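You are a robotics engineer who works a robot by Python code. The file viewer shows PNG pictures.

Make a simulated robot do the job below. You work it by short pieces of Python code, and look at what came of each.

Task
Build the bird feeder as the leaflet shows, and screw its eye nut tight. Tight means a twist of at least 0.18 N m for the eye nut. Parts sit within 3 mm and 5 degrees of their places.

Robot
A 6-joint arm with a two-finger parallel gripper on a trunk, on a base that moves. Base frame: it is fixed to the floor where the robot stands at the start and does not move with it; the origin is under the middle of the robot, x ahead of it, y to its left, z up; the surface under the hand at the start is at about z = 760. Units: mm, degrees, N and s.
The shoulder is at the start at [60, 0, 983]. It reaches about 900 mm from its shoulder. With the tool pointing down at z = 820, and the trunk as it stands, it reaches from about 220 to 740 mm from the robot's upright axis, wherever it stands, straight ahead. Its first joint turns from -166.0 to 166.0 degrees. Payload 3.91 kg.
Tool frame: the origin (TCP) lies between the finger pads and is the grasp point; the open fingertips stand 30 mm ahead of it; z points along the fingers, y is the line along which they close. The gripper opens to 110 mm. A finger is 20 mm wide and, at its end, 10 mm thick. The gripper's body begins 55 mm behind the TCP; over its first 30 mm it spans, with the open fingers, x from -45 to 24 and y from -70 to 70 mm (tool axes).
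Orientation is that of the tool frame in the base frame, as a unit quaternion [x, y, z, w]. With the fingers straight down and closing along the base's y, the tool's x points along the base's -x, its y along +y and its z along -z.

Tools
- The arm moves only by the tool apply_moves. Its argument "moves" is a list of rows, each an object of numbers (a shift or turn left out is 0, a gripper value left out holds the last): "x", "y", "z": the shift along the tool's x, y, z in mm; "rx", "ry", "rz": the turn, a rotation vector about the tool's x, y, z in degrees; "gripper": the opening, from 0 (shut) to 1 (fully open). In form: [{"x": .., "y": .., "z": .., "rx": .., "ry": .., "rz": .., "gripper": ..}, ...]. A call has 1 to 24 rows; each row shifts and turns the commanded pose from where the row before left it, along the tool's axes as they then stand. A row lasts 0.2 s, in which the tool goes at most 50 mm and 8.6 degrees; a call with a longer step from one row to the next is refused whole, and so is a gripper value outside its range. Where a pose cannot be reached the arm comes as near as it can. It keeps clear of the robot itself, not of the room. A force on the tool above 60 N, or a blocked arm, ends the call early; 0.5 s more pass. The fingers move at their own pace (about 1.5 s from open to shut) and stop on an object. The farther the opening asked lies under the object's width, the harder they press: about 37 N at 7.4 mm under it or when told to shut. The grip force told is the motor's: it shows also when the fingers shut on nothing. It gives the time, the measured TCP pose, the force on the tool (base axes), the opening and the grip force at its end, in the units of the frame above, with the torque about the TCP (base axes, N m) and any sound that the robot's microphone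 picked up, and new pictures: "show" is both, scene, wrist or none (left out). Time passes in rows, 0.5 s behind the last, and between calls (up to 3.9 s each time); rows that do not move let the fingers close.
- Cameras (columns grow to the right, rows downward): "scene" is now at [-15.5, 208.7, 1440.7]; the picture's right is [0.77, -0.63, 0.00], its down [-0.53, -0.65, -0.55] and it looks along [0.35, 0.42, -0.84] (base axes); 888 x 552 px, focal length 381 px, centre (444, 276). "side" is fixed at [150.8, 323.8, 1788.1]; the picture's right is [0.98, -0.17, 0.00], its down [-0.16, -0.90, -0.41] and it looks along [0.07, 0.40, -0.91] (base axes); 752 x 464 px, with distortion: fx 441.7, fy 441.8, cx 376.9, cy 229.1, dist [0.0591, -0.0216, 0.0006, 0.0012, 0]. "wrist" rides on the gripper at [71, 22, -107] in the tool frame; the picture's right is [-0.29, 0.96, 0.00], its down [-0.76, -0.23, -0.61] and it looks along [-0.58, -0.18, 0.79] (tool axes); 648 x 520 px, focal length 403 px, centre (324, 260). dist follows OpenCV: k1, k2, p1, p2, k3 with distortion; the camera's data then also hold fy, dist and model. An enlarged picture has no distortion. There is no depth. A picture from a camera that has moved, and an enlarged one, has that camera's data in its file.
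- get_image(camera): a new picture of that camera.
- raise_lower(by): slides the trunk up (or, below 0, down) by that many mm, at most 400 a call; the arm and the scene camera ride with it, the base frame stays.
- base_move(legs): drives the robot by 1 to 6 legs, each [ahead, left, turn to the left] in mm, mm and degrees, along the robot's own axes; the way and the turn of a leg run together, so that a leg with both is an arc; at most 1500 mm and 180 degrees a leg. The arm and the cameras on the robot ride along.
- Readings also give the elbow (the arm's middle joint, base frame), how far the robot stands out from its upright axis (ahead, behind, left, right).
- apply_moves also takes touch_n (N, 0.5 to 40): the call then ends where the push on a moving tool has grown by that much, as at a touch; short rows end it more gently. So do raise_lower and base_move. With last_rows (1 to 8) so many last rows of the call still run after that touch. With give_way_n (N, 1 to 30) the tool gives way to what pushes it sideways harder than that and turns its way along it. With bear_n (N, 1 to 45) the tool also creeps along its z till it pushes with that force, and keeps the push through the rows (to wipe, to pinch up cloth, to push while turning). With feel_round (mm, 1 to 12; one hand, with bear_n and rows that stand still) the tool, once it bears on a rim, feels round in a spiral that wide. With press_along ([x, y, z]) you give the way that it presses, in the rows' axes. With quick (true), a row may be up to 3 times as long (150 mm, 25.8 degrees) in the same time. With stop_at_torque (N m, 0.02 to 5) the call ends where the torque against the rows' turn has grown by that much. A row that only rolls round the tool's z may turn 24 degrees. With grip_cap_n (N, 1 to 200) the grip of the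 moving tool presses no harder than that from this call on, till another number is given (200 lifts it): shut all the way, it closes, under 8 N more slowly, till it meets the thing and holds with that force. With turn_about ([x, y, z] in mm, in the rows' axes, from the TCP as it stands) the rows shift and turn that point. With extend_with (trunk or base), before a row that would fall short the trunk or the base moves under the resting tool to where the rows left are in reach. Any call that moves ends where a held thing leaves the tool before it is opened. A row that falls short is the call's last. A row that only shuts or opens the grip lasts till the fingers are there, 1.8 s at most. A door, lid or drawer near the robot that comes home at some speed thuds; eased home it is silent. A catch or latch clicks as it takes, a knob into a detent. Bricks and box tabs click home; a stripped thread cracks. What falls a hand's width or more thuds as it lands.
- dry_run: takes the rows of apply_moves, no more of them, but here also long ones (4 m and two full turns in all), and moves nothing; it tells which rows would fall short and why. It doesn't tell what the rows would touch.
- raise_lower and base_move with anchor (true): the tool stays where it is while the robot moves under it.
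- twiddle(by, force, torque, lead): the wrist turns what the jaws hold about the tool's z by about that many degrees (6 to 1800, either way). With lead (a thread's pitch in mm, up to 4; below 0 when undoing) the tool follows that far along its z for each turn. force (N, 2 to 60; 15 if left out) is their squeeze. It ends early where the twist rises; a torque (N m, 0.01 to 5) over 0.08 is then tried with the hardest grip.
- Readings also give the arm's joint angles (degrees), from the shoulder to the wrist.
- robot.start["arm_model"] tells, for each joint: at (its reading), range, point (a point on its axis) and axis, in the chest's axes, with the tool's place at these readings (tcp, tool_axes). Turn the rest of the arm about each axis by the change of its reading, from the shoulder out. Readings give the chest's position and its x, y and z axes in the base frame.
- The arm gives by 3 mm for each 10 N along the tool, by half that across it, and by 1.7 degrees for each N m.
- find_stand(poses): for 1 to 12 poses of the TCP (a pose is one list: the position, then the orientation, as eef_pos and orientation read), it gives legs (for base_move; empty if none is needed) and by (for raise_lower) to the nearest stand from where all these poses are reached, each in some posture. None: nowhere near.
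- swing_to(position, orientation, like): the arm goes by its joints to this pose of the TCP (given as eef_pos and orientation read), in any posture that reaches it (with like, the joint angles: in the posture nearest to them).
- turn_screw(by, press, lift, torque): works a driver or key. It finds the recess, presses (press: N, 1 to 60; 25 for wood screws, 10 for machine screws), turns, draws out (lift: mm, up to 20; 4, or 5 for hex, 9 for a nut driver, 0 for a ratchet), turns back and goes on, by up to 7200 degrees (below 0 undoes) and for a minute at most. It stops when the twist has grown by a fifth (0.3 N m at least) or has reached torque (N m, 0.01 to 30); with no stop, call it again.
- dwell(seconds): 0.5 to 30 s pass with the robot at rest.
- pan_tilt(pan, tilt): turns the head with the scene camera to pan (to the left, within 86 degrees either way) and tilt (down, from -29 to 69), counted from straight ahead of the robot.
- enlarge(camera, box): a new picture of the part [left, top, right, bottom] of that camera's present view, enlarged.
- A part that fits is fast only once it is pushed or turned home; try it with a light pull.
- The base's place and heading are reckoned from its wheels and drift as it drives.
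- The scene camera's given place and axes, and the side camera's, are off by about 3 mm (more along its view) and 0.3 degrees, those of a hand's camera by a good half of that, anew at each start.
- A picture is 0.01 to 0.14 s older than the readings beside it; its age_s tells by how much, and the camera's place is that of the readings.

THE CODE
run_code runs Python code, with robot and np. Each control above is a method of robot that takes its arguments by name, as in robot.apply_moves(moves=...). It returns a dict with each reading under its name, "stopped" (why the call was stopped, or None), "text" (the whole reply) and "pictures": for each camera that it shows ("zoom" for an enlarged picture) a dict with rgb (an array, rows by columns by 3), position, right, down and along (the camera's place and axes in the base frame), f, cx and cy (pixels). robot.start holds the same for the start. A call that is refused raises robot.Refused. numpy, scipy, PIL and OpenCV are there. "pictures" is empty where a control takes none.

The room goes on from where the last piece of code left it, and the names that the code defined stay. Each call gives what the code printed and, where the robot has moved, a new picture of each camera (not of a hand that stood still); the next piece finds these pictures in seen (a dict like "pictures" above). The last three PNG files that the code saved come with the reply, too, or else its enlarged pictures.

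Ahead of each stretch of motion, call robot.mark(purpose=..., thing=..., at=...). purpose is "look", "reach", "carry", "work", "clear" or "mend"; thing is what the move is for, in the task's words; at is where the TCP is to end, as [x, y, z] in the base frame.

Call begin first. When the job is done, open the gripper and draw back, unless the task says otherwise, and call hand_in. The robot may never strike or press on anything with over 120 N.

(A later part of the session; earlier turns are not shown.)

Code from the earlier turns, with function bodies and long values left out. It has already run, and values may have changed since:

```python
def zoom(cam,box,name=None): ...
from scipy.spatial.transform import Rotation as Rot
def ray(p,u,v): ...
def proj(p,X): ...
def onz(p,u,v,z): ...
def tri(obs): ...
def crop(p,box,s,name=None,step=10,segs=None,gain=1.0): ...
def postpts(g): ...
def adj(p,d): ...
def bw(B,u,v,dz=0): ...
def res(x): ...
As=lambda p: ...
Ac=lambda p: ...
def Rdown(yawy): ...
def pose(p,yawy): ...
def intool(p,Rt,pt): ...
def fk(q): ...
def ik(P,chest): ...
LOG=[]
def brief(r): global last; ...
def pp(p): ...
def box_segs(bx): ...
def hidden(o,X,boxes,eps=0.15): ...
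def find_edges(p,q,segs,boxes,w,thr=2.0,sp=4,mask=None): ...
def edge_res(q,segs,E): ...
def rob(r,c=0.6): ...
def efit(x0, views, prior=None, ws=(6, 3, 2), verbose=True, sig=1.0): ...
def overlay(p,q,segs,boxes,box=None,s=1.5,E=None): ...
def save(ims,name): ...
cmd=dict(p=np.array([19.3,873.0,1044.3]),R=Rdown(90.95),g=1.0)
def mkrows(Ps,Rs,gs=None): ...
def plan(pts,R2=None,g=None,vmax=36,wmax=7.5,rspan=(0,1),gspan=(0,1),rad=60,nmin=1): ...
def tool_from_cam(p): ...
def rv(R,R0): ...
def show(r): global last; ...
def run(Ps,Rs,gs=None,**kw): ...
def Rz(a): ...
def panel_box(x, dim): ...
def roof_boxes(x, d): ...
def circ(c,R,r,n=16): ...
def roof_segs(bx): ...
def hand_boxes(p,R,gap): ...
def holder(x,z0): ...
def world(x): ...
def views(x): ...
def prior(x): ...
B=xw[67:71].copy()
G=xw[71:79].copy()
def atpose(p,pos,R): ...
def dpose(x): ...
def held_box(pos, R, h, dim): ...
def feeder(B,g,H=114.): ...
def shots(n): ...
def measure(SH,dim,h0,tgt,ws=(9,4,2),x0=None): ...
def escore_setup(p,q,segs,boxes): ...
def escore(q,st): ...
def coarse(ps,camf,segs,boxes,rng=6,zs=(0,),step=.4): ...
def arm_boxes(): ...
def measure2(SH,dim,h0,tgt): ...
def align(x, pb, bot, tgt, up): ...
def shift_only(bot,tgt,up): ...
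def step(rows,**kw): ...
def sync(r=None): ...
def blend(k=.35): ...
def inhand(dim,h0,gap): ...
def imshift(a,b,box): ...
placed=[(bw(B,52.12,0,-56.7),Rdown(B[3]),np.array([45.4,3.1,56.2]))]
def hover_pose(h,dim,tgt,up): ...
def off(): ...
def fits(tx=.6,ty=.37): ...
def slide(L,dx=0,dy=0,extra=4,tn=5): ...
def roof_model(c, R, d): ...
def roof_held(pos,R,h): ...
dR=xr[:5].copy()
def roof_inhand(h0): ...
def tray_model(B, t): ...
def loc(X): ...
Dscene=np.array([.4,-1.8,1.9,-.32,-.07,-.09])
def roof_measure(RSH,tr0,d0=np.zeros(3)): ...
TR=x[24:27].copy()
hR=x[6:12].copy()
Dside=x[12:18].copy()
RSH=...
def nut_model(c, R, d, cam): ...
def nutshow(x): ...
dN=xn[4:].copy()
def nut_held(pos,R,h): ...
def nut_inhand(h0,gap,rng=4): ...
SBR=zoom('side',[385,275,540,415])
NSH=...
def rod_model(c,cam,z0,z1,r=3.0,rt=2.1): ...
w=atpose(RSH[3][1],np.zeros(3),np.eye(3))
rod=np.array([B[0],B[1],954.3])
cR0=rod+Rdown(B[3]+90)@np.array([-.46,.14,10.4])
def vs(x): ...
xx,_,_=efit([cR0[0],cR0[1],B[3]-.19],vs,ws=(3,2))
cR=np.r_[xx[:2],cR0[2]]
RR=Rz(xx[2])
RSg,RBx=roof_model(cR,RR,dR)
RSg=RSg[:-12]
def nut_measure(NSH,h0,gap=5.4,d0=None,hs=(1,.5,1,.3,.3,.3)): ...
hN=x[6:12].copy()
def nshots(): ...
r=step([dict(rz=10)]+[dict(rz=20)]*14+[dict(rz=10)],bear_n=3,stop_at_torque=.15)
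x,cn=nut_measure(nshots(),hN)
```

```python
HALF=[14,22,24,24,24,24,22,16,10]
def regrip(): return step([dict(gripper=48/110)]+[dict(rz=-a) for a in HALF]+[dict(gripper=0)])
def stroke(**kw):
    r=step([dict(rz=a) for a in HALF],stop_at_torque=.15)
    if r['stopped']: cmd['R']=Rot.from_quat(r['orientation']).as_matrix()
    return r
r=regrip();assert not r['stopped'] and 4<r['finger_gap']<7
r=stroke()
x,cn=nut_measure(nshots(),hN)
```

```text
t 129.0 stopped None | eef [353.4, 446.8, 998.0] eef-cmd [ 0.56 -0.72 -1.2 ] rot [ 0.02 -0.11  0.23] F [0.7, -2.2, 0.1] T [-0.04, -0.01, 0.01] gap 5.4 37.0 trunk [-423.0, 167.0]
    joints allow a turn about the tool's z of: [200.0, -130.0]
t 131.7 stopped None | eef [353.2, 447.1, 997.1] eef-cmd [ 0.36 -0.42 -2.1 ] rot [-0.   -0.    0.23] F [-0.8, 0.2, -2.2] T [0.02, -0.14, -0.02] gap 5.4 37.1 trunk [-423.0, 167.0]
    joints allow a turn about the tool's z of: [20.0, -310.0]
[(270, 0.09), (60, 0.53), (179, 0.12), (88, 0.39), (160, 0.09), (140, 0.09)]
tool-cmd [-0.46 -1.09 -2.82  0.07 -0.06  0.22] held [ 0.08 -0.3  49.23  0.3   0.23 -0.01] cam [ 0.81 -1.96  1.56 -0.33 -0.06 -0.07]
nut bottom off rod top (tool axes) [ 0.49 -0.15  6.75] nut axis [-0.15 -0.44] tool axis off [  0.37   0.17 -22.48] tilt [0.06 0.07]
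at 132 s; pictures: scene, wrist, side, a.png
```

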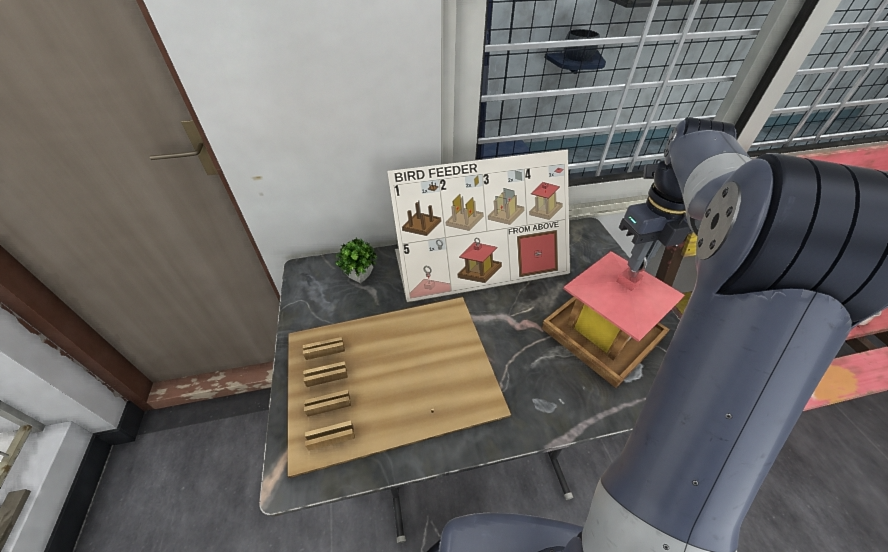

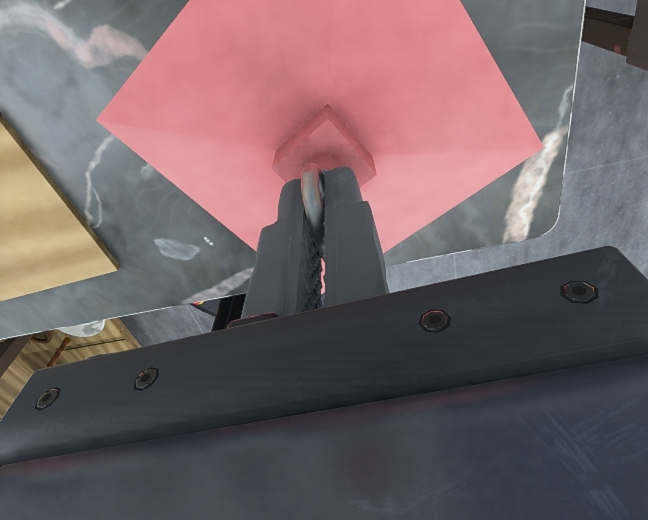

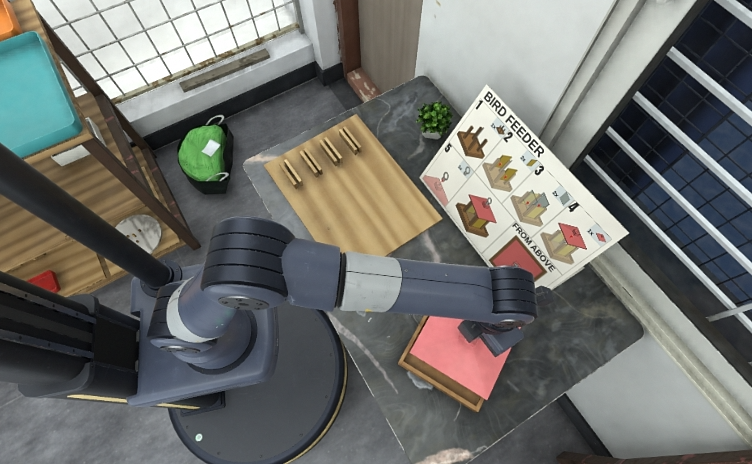

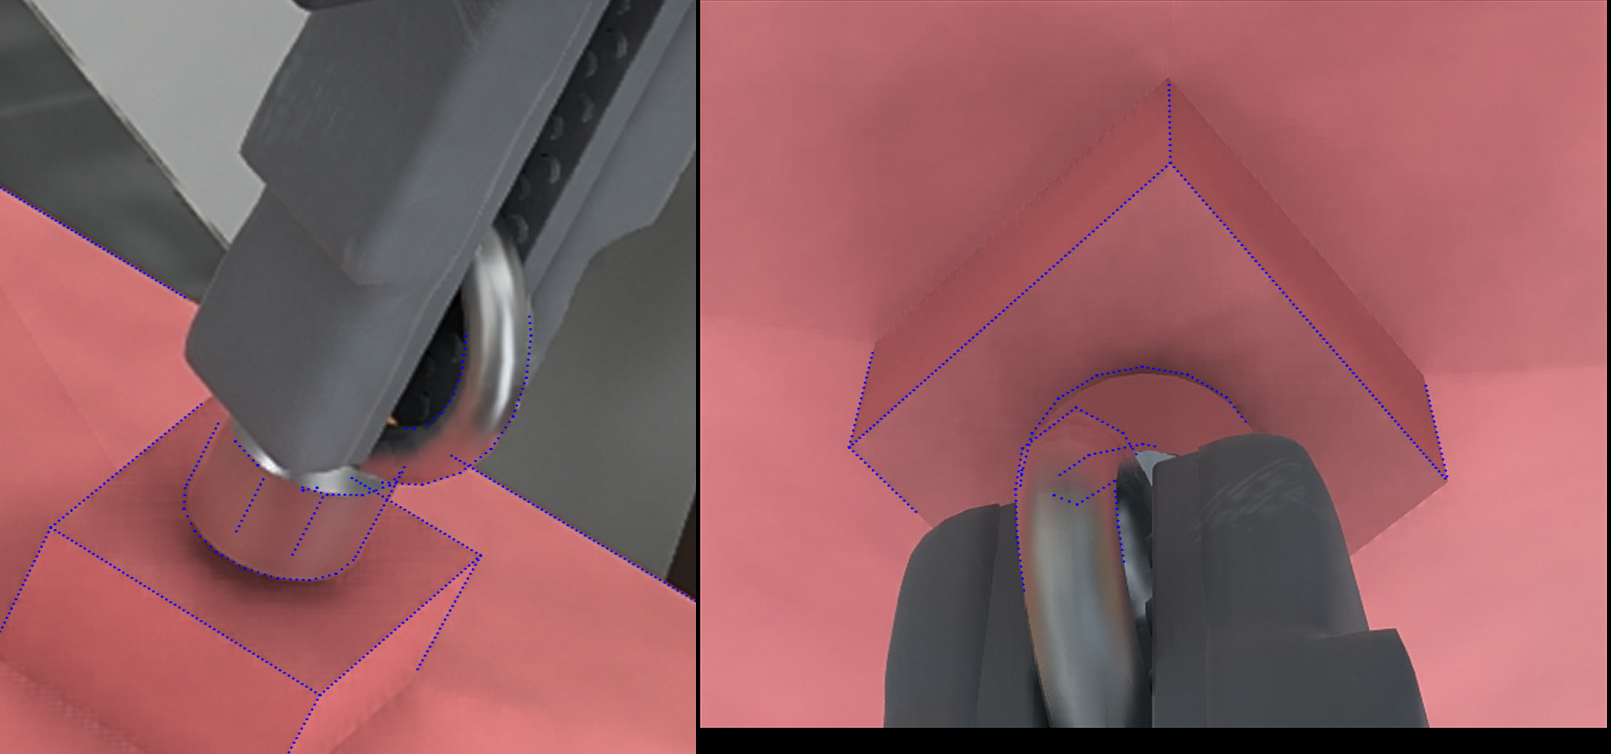

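```python
for i in range(5):
    r=regrip();assert not r['stopped'] and 4<r['finger_gap']<7
    r=stroke()
    if r['stopped'] or np.linalg.norm(r['wrist_force'])>8: break
cmd['p']=np.array([352.4,446.6,996.5])
x,cn=nut_measure(nshots(),np.array([-.3,-.25,51.5,0,0,0]))
S9=zoom('side',[385,275,540,415],'b.png');print(imshift(SBR,S9,(150,250,230,340)))
```

```text
t 135.7 stopped None | eef [353.4, 447.1, 997.9] eef-cmd [ 0.56 -0.42 -1.3 ] rot [-0.11 -0.02  0.  ] F [1.6, -0.9, 0.3] T [0.01, -0.02, -0.02] gap 5.4 36.5 trunk [-423.0, 167.0]
    joints allow a turn about the tool's z of: [200.0, -130.0]
t 137.9 stopped None | eef [352.2, 446.0, 998.0] eef-cmd [-0.64 -1.52 -1.2 ] rot [0.11 0.02 0.25] F [0.7, 0.6, 0.1] T [0.0, -0.02, 0.02] gap 5.4 37.2 trunk [-423.0, 167.0]
    joints allow a turn about the tool's z of: [30.0, -310.0]
t 142.3 stopped None | eef [353.0, 447.3, 998.6] eef-cmd [ 0.16 -0.22 -0.6 ] rot [ 0.02 -0.11 -0.11] F [-0.7, -0.5, 4.8] T [0.02, 0.04, 0.03] gap 5.3 36.8 trunk [-423.0, 167.0]
    joints allow a turn about the tool's z of: [200.0, -130.0]
t 144.5 stopped None | eef [353.0, 447.3, 998.1] eef-cmd [ 0.16 -0.22 -1.1 ] rot [-0. -0.  0.] F [1.4, -2.2, 4.2] T [0.03, 0.03, 0.03] gap 5.3 37.3 trunk [-423.0, 167.0]
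    joints allow a turn about the tool's z of: [20.0, -310.0]
t 148.6 stopped None | eef [354.5, 446.4, 999.0] eef-cmd [ 1.66 -1.12 -0.2 ] rot [-0.14  0.09  0.25] F [1.1, -1.0, 0.8] T [-0.01, -0.05, -0.02] gap 5.4 37.1 trunk [-423.0, 167.0]
    joints allow a turn about the tool's z of: [200.0, -130.0]
t 150.8 stopped None | eef [354.3, 446.3, 998.5] eef-cmd [ 1.46 -1.22 -0.7 ] rot [ 0.02 -0.11 -0.22] F [0.7, -2.6, 0.0] T [0.06, -0.03, 0.02] gap 5.4 36.7 trunk [-423.0, 167.0]
    joints allow a turn about the tool's z of: [20.0, -310.0]
t 154.7 stopped None | eef [353.4, 446.5, 997.4] eef-cmd [ 0.56 -1.02 -1.8 ] rot [-0.02  0.11  0.23] F [1.3, -2.2, -0.5] T [-0.02, -0.03, 0.01] gap 5.4 37.1 trunk [-423.0, 167.0]
    joints allow a turn about the tool's z of: [200.0, -130.0]
t 157.4 stopped None | eef [353.1, 446.4, 996.9] eef-cmd [ 0.26 -1.12 -2.3 ] rot [-0. -0.  0.] F [-0.5, 1.2, -2.9] T [0.0, -0.13, -0.01] gap 5.4 37.0 trunk [-423.0, 167.0]
    joints allow a turn about the tool's z of: [20.0, -310.0]
t 161.9 stopped None | eef [353.7, 446.9, 1000.0] eef-cmd [ 0.86 -0.62  0.8 ] rot [ 0.09  0.14 -0.22] F [0.9, 0.1, 1.9] T [-0.01, 0.01, 0.02] gap 5.4 37.2 trunk [-423.0, 167.0]
    joints allow a turn about the tool's z of: [200.0, -130.0]
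t 164.1 stopped None | eef [352.1, 446.4, 998.8] eef-cmd [-0.74 -1.12 -0.4 ] rot [-0.11 -0.02  0.  ] F [0.8, -2.3, 1.0] T [0.03, -0.04, 0.01] gap 5.4 36.9 trunk [-423.0, 167.0]
    joints allow a turn about the tool's z of: [20.0, -310.0]
[(266, 0.11), (75, 0.27), (187, 0.12), (79, 0.37), (163, 0.08), (142, 0.09)]
tool-cmd [-0.68 -0.47  1.08  0.03 -0.02  1.08] held [ 0.24 -0.69 52.32  0.68  0.02  0.42] cam [ 0.7  -2.36  1.77 -0.31 -0.06 -0.06]
nut bottom off rod top (tool axes) [-0.14 -0.52  8.65] nut axis [ 0.25 -0.66] tool axis off [ -0.38   0.18 -23.68] tilt [0.02 0.03]
[-0.38 -0.11]
at 164 s; pictures: scene, wrist, side, a.png, b.png
```

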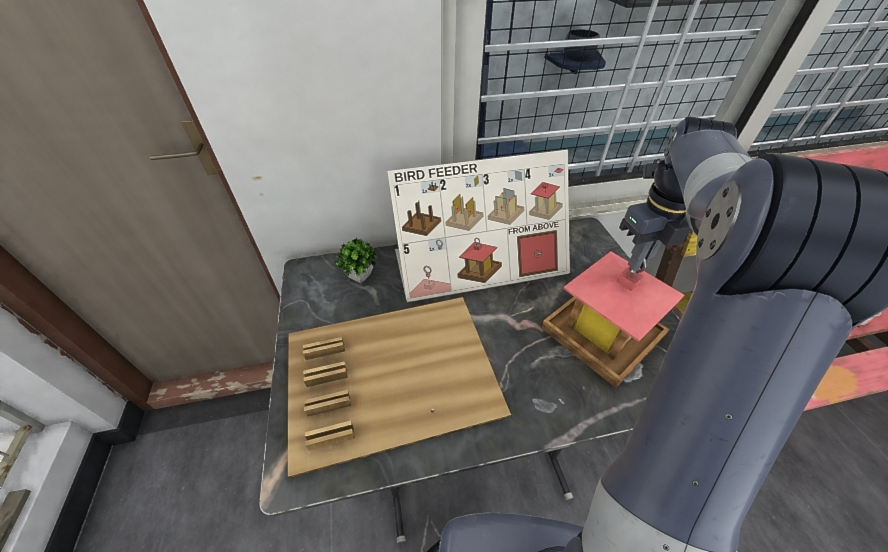

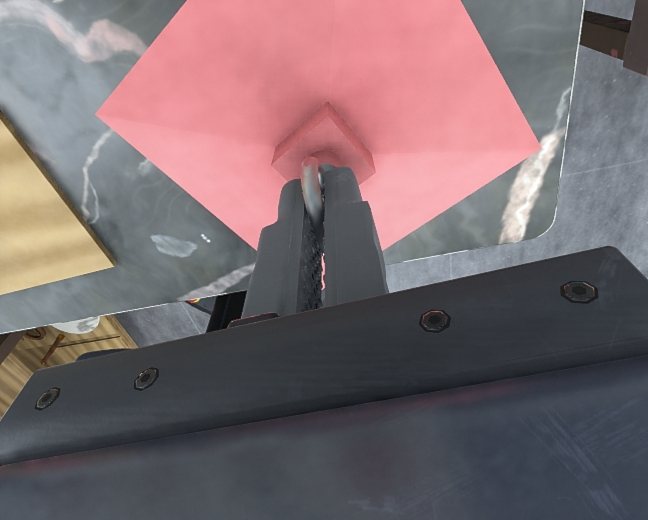

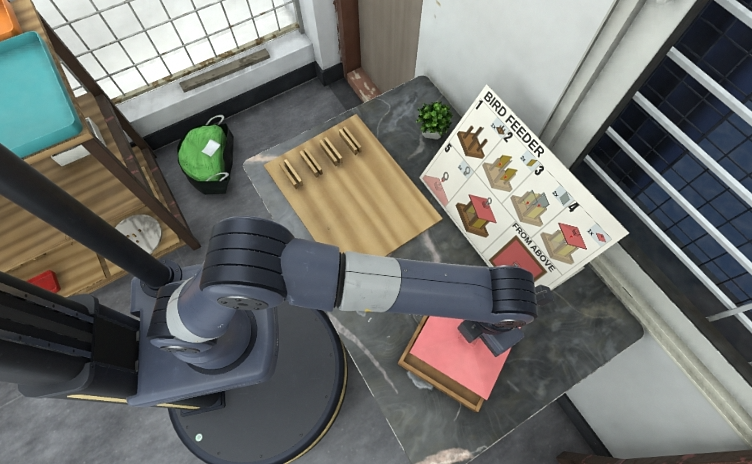

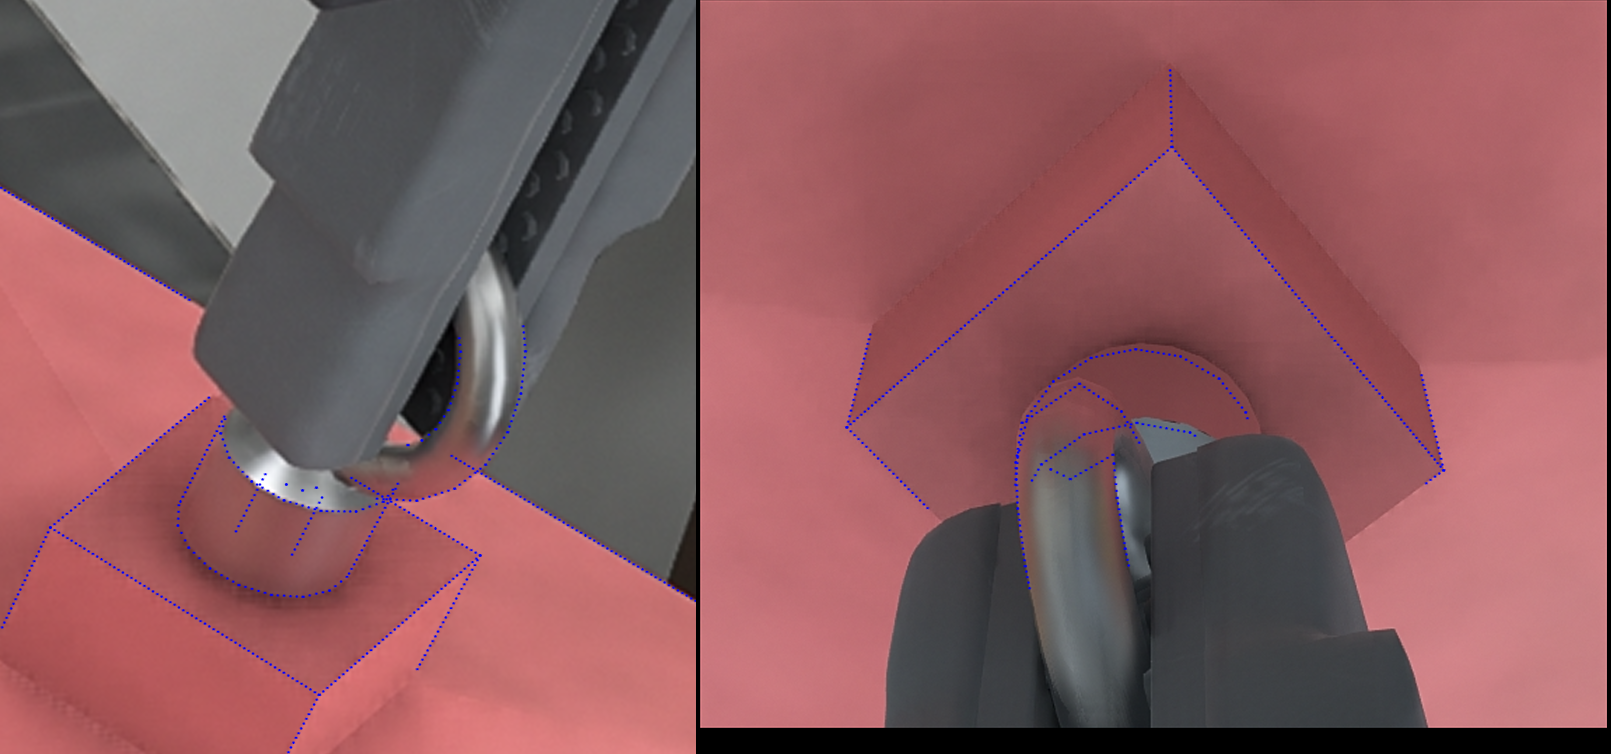

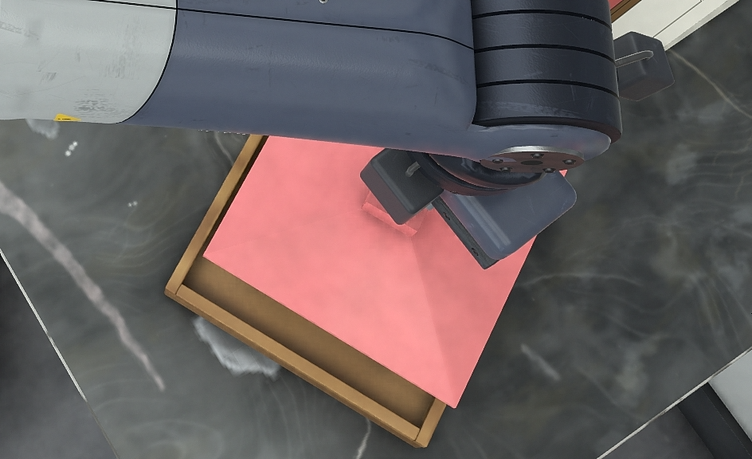

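```python
r=regrip();assert not r['stopped'] and 4<r['finger_gap']<7
r=stroke()
if not r['stopped']:
    r=step([dict(gripper=48/110)]+[dict(rz=-a) for a in [16,24,24,24,24,24,22,14]]+[dict(rz=-8,z=2.5),dict(gripper=0)]);assert not r['stopped'] and 4<r['finger_gap']<7
    j0=r['joint angles'][6]
    r=step([dict(rz=10)]*9+[dict(rz=6)]*15,stop_at_torque=.12);print(j0,r['joint angles'])
cmd['R']=Rot.from_quat(r['orientation']).as_matrix()
a=zoom('scene',[556,232,704,324],'a.png');S9=zoom('side',[385,275,540,415],'b.png');print(imshift(SBR,S9,(150,250,230,340)))
```

```text
t 168.0 stopped None | eef [354.2, 446.9, 998.4] eef-cmd [1.8 0.3 1.9] rot [-0.06 -0.25  0.11] F [1.6, -1.6, 0.2] T [-0.01, 0.01, -0.02] gap 5.4 37.2 trunk [-423.0, 167.0]
    joints allow a turn about the tool's z of: [200.0, -130.0]
t 170.2 stopped None | eef [352.1, 447.2, 997.6] eef-cmd [-0.3  0.6  1.1] rot [-0.14  0.09  0.36] F [0.3, -2.7, 0.0] T [0.0, 0.02, 0.02] gap 5.3 36.6 trunk [-423.0, 167.0]
    joints allow a turn about the tool's z of: [20.0, -310.0]
t 174.1 stopped None | eef [352.7, 446.4, 995.4] eef-cmd [ 0.3 -0.2  1.4] rot [-0.09 -0.14  0.36] F [0.2, -0.6, 0.4] T [-0.02, -0.01, -0.01] gap 5.5 37.0 trunk [-423.0, 167.0]
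    joints allow a turn about the tool's z of: [200.0, -130.0]
t 179.3 stopped None | eef [352.6, 446.4, 994.9] eef-cmd [ 0.2 -0.2  0.9] rot [ 0.09  0.14 -0.22] F [0.3, -3.0, -0.4] T [0.0, 0.01, 0.02] gap 5.4 37.2 trunk [-423.0, 167.0]
    joints allow a turn about the tool's z of: [20.0, -310.0]
-37.0 [13.4, 36.8, 0.0, 64.0, -0.1, 79.1, 143.6]
[-0.47 -0.28]
at 179 s; pictures: scene, wrist, side, a.png, b.png
```

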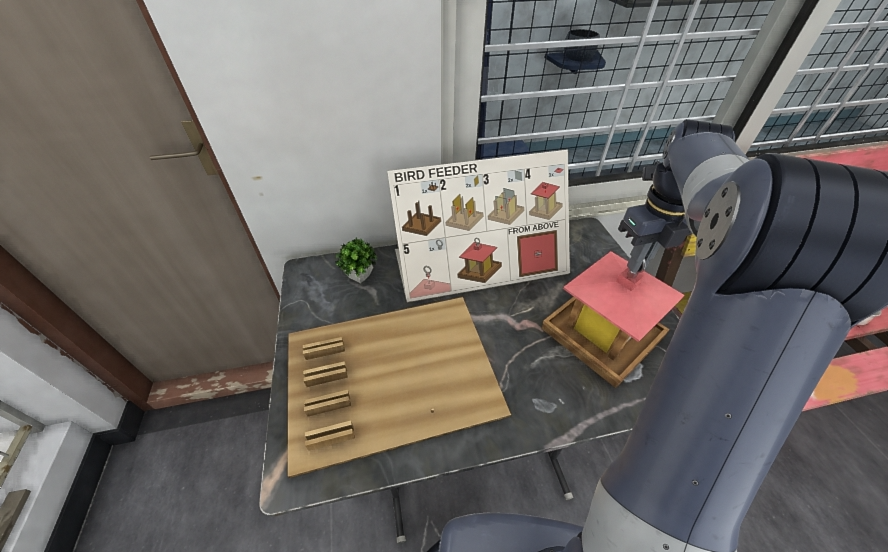

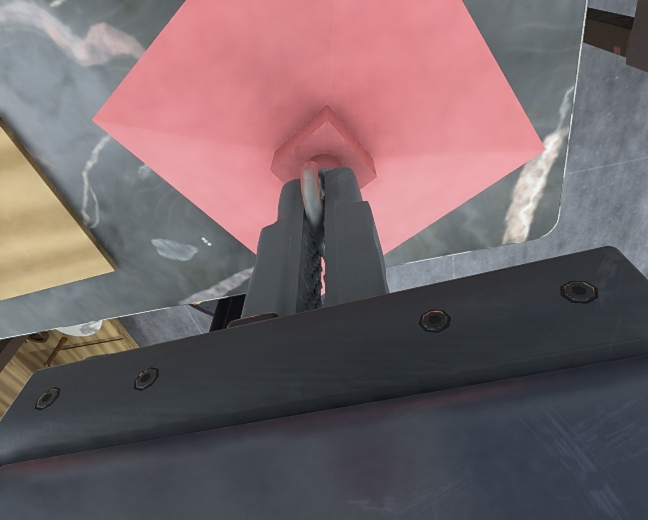

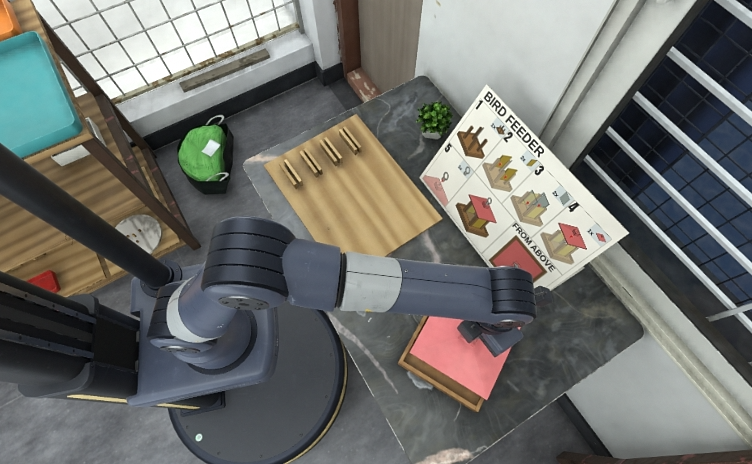

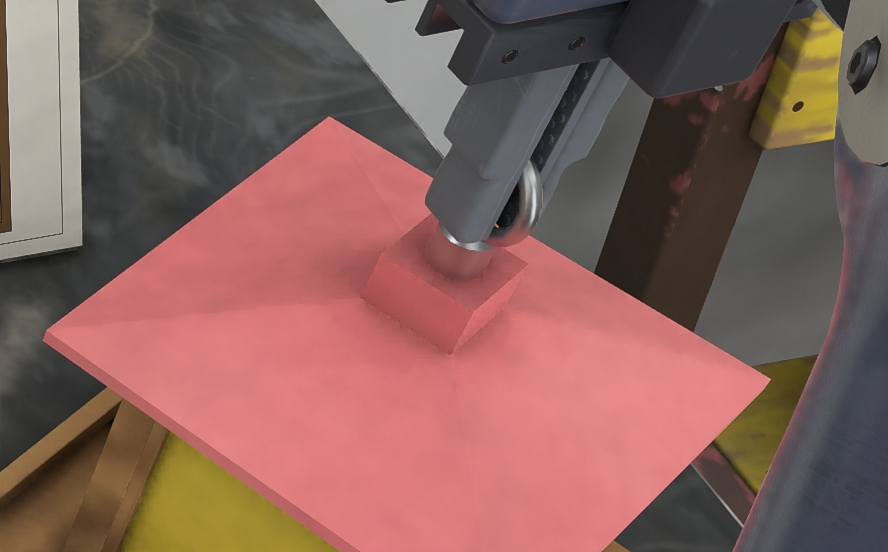

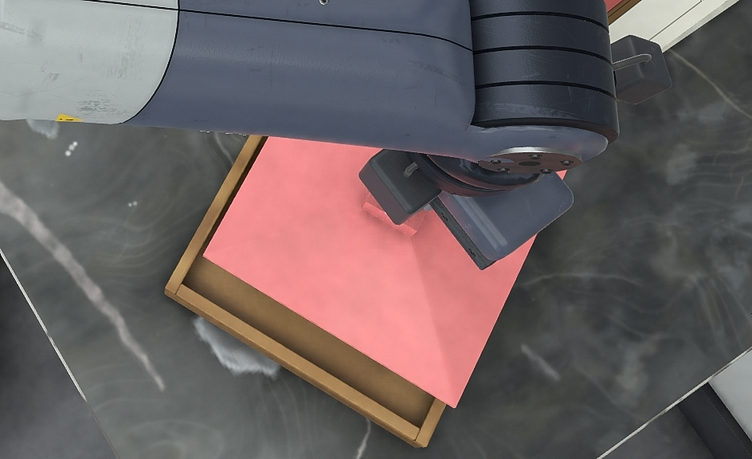

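```python
r=regrip();assert not r['stopped'] and 4<r['finger_gap']<7
j0=r['joint angles'][6]
r=step([dict(rz=5)]*24,stop_at_torque=.18);print(j0,r['joint angles'])
cmd['R']=Rot.from_quat(r['orientation']).as_matrix()
a=zoom('scene',[556,232,704,324],'a.png');S9=zoom('side',[385,275,540,415],'b.png');print(imshift(SBR,S9,(150,270,200,320)),imshift(SBR,S9,(440,370,490,420)))
```

```text
t 183.2 stopped None | eef [354.0, 447.7, 995.7] eef-cmd [1.6 1.1 1.7] rot [-0.45 -0.1   0.58] F [1.3, -2.5, 0.8] T [0.01, 0.0, 0.01] gap 5.4 36.7 trunk [-423.0, 167.0]
    joints allow a turn about the tool's z of: [200.0, -130.0]
t 187.0 stopped stopped in row 15: the torque grew by the amount asked; the commanded pose is now the measured one | eef [354.3, 446.8, 994.6] eef-cmd [1.9 0.2 0.6] rot [ 0.14 -0.17 48.09] F [1.1, -1.0, 0.6] T [0.04, 0.0, -0.16] gap 5.4 36.9 trunk [-423.0, 167.0]
    joints allow a turn about the tool's z of: [130.0, -200.0]
    stopped in row 15: the torque grew by the amount asked; the commanded pose is now the measured one
-36.7 [13.6, 36.9, 0.0, 63.7, 0.0, 79.4, 35.4]
[-0.63 -0.29] [-1.02 -0.35]
at 187 s; pictures: scene, wrist, side, a.png, b.png
```

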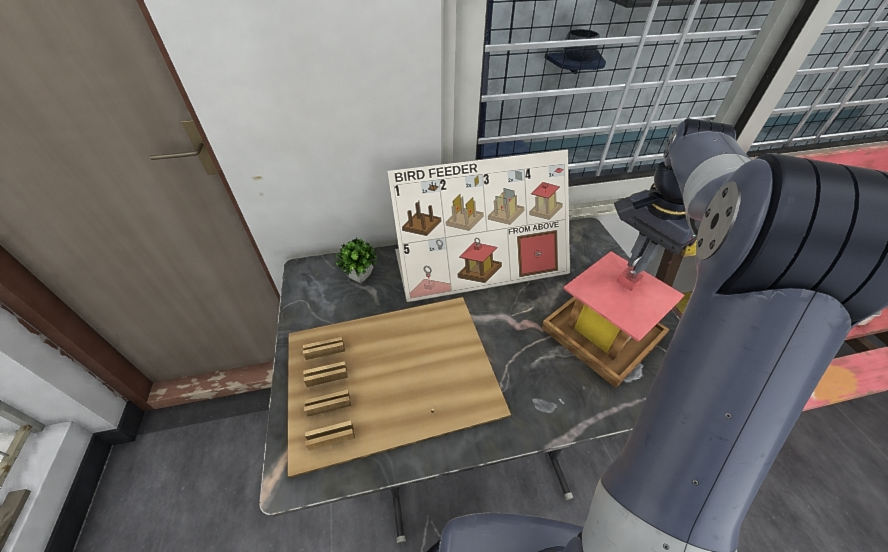

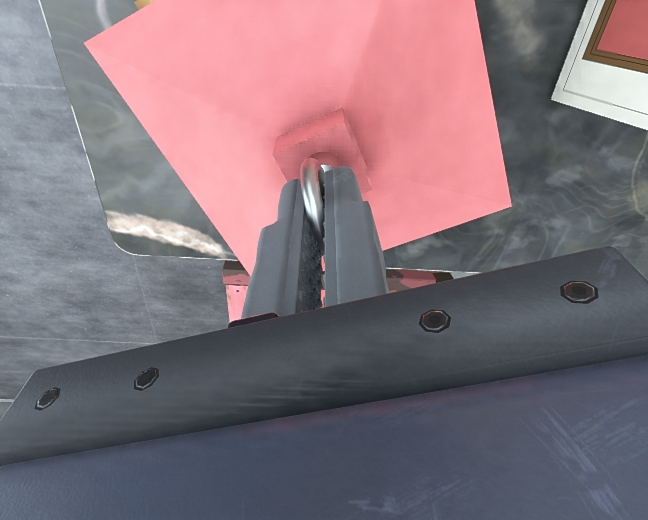

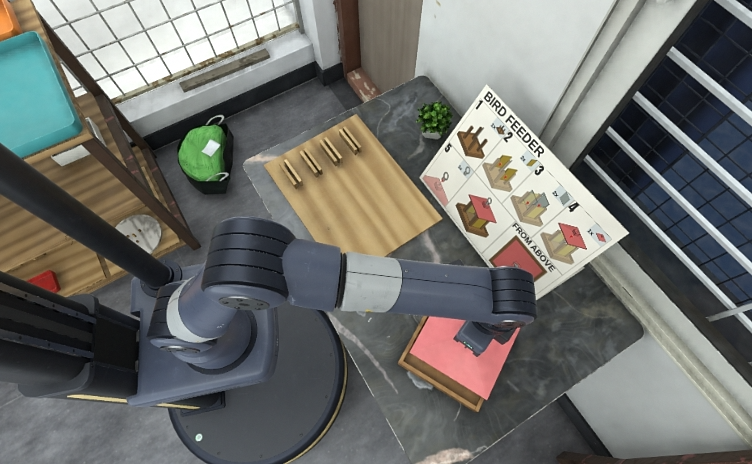

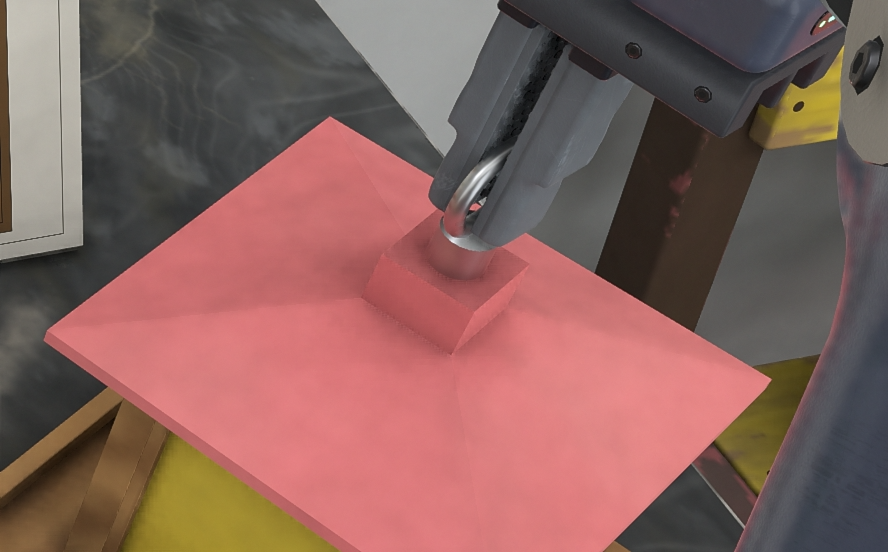

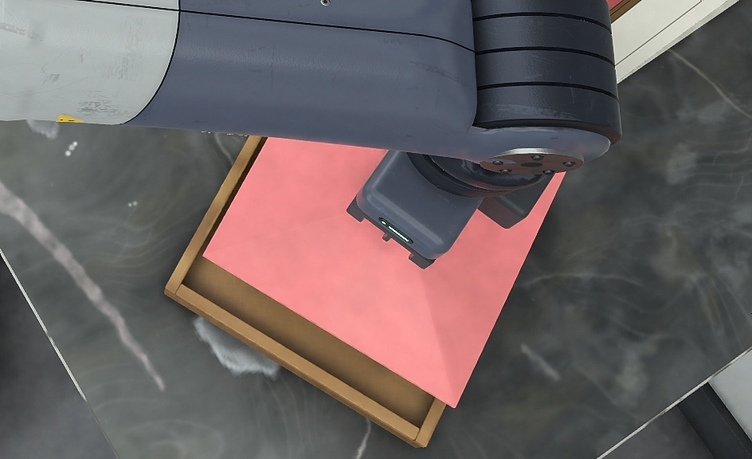

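```python
tq=[]
for i in range(3):
    r=step([dict(rz=1.25),dict(rz=1.25)]);tq.append((r['joint angles'][6],r['wrist_torque'][2]))
    if abs(r['wrist_torque'][2])>=.25: break
print(tq)
S9=zoom('side',[385,275,540,415],'b.png');print(imshift(SBR,S9,(150,270,200,320)),imshift(SBR,S9,(440,370,490,420)))
```

```text
t 187.7 stopped None | eef [354.3, 446.8, 994.6] eef-cmd [1.9 0.2 0.6] rot [-0.15 -0.06  0.96] F [0.7, 0.3, -0.8] T [-0.01, -0.03, 0.18] gap 5.4 36.2 trunk [-423.0, 167.0]
    joints allow a turn about the tool's z of: [130.0, -210.0]
t 188.4 stopped None | eef [354.2, 446.8, 994.6] eef-cmd [1.8 0.2 0.6] rot [-0.05 -0.11  0.8 ] F [-0.2, -0.5, 0.1] T [0.02, -0.03, 0.24] gap 5.4 37.1 trunk [-423.0, 167.0]
    joints allow a turn about the tool's z of: [130.0, -210.0]
t 189.1 stopped None | eef [354.2, 446.8, 994.6] eef-cmd [1.8 0.2 0.6] rot [-0.1   0.04  0.84] F [1.4, -2.6, 0.0] T [0.05, -0.06, 0.32] gap 5.4 37.2 trunk [-423.0, 167.0]
    joints allow a turn about the tool's z of: [130.0, -210.0]
[(37.0, 0.18), (39.7, 0.24), (42.1, 0.32)]
[-0.64 -0.28] [-1.04 -0.35]
at 189 s; pictures: scene, wrist, side, b.png
```

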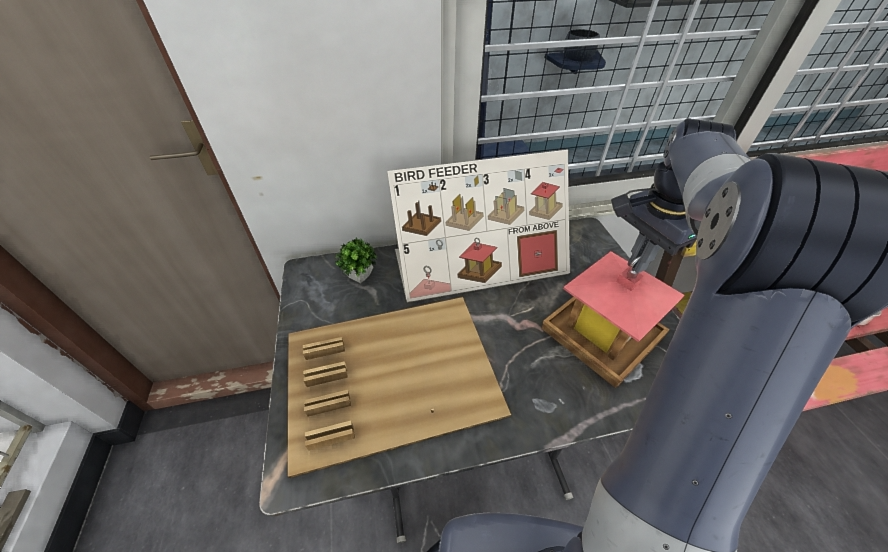

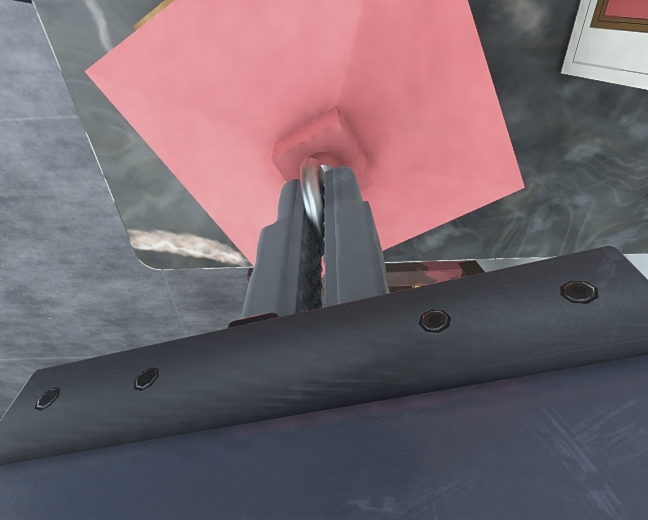

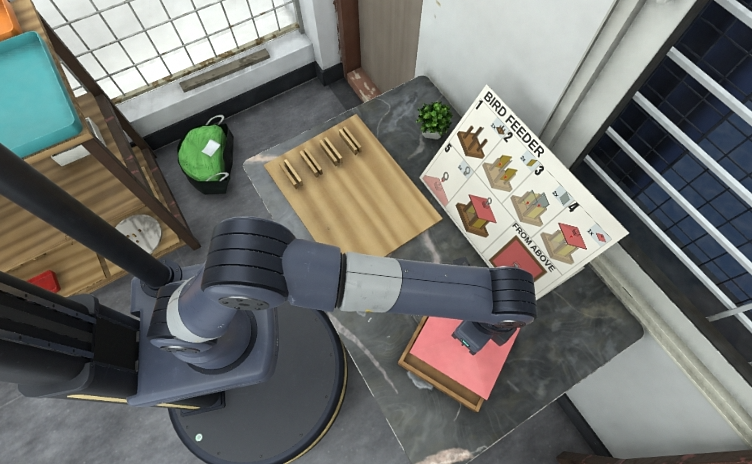

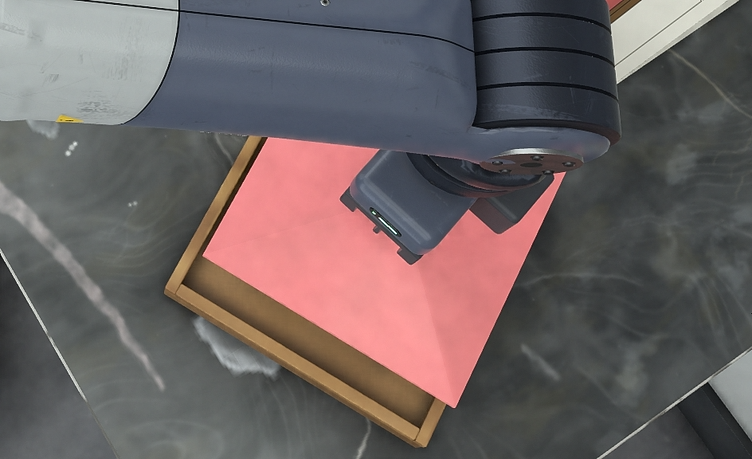

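```python
p=cmd['p'].copy();E_=p+[0,0,115]
robot.mark(purpose='clear',thing='eye nut',at=E_.tolist())
Ps,Rs,_=plan([E_],vmax=26)
r=run([p]+list(Ps),[cmd['R']]+Rs,[44/110]+list(np.linspace(.5,1,len(Ps))))
F1=zoom('scene',[525,235,715,390],'a.png');F2=zoom('wrist',[100,0,540,353],'b.png');F3=zoom('side',[385,275,540,415])
F4=zoom('scene',[548,236,696,328]);F5=zoom('scene',[535,294,683,386])
ab=arm_boxes()+hand_boxes(cmd['p'],cmd['R'],110)
def vs(x):
    Bn=np.r_[x[:2],B[2],x[2]];fs,fb=feeder(Bn,G);S,Bx=roof_model(x[3:6],Rot.from_euler('ZYX',x[6:9],degrees=True).as_matrix(),dR);S=S[:-12]+fs+tray_model(Bn,TR)
    o=[(p,adj(p,x[13:19]),S,Bx+fb+placed+ab) for p in(F4,F5)]+[(F3,adj(F3,Dside),S,Bx+fb+placed+ab)]
    return o+[(F4,o[0][1],nut_model(x[9:12],Rz(x[12]),dN,o[0][1]['position']),[])]
m=np.r_[B[:2],B[3],cR,B[3]-.2,0,0,B[:2],943.9,35,.7,-2.1,1.8,-.31,-.06,-.07];sgm=np.r_[[2]*9,.5,.5,1,3,[.5]*3,[.05]*3]
xf,_,_=efit(m,vs,lambda x:(x-m)/sgm,ws=(5,3,2))
print('base shift',xf[:3]-m[:3],'roof off base',xf[3:5]-xf[:2],'eave underside over post tops',xf[5]-50.05-B[2],'yaw,tilts',xf[6]-xf[2],xf[7:9],'nut off rod',xf[9:11]-xf[:2],'nut over knob',xf[11]-xf[5],'ring yaw',xf[12])
```

```text
t 192.1 stopped None | eef [353.3, 446.5, 1108.8] eef-cmd [ 0.9 -0.1 -0.2] rot [-0.1   0.04  0.22] F [0.6, 0.9, -0.5] T [0.01, -0.01, 0.03] gap 109.5 0.1 trunk [-423.0, 167.0]
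    joints allow a turn about the tool's z of: [130.0, -210.0]
[(494, 0.13), (579, 0.18), (463, 0.14), (124, 0.22)]
base shift [-0.39  0.2  -0.06] roof off base [ 0.24 -0.05] eave underside over post tops 0.016169954068459447 yaw,tilts -0.1375086166619326 [ 0.   -0.01] nut off rod [ 0.35 -0.06] nut over knob -0.4714552230003619 ring yaw 35.48357151158175
at 192 s; pictures: scene, wrist, side, a.png, b.png
```

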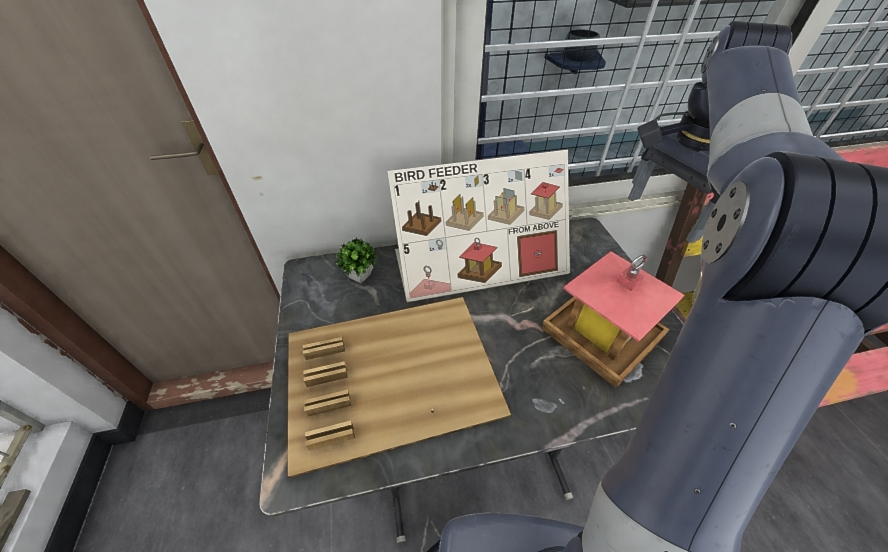

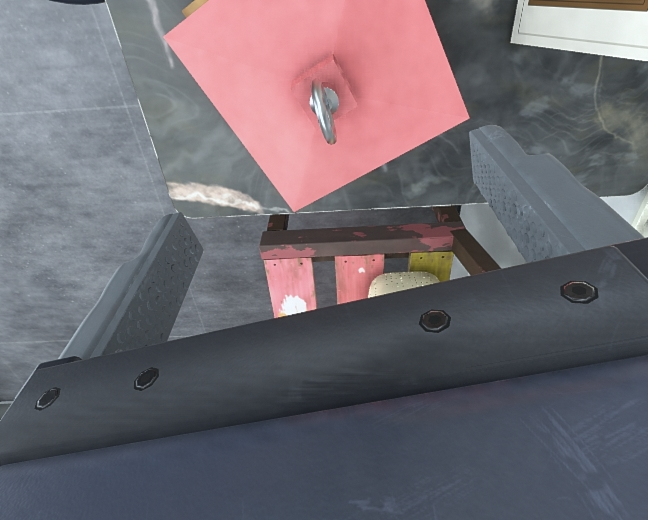

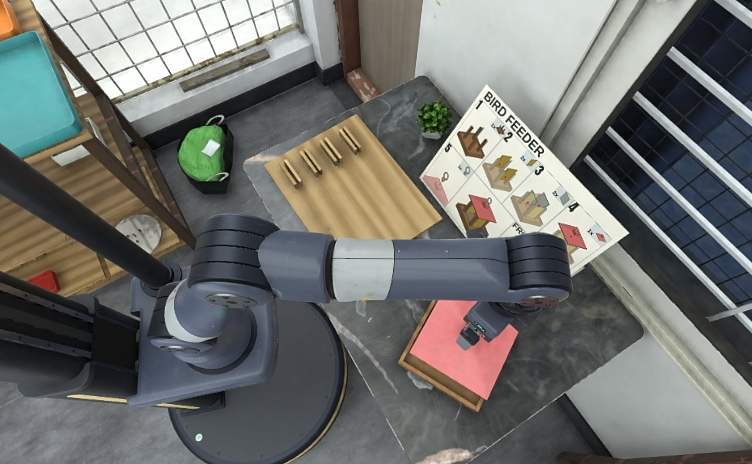

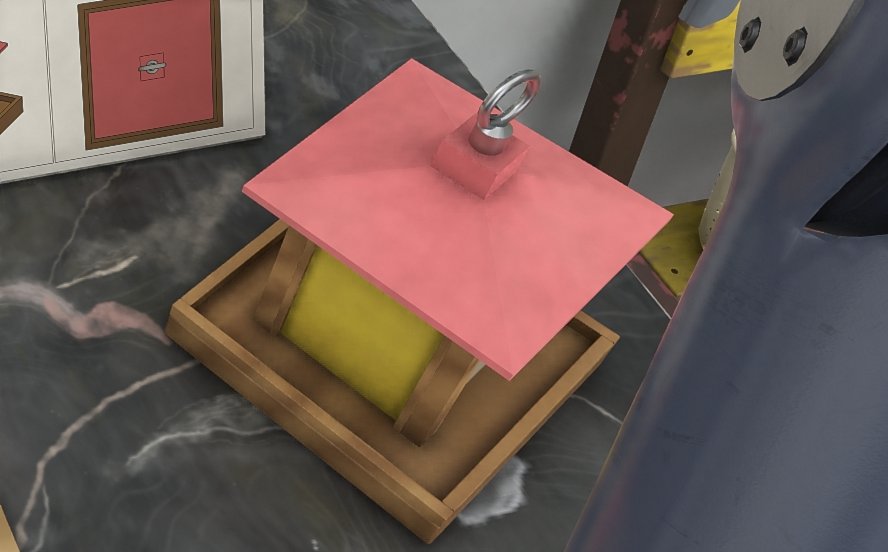

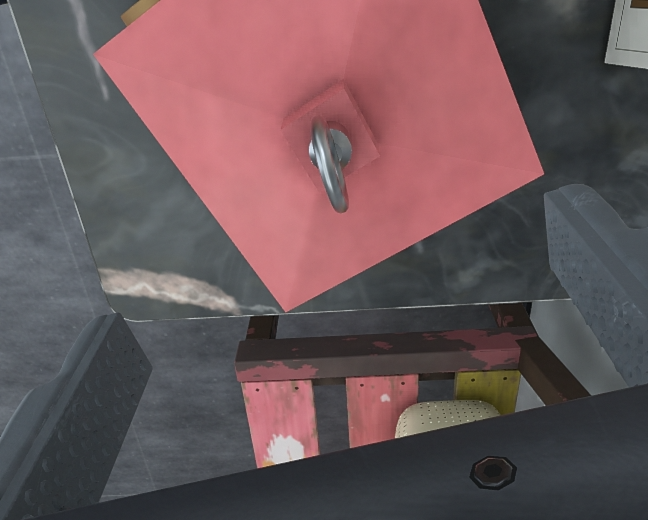

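Request:
hand_in()

```text
Handed in.
```

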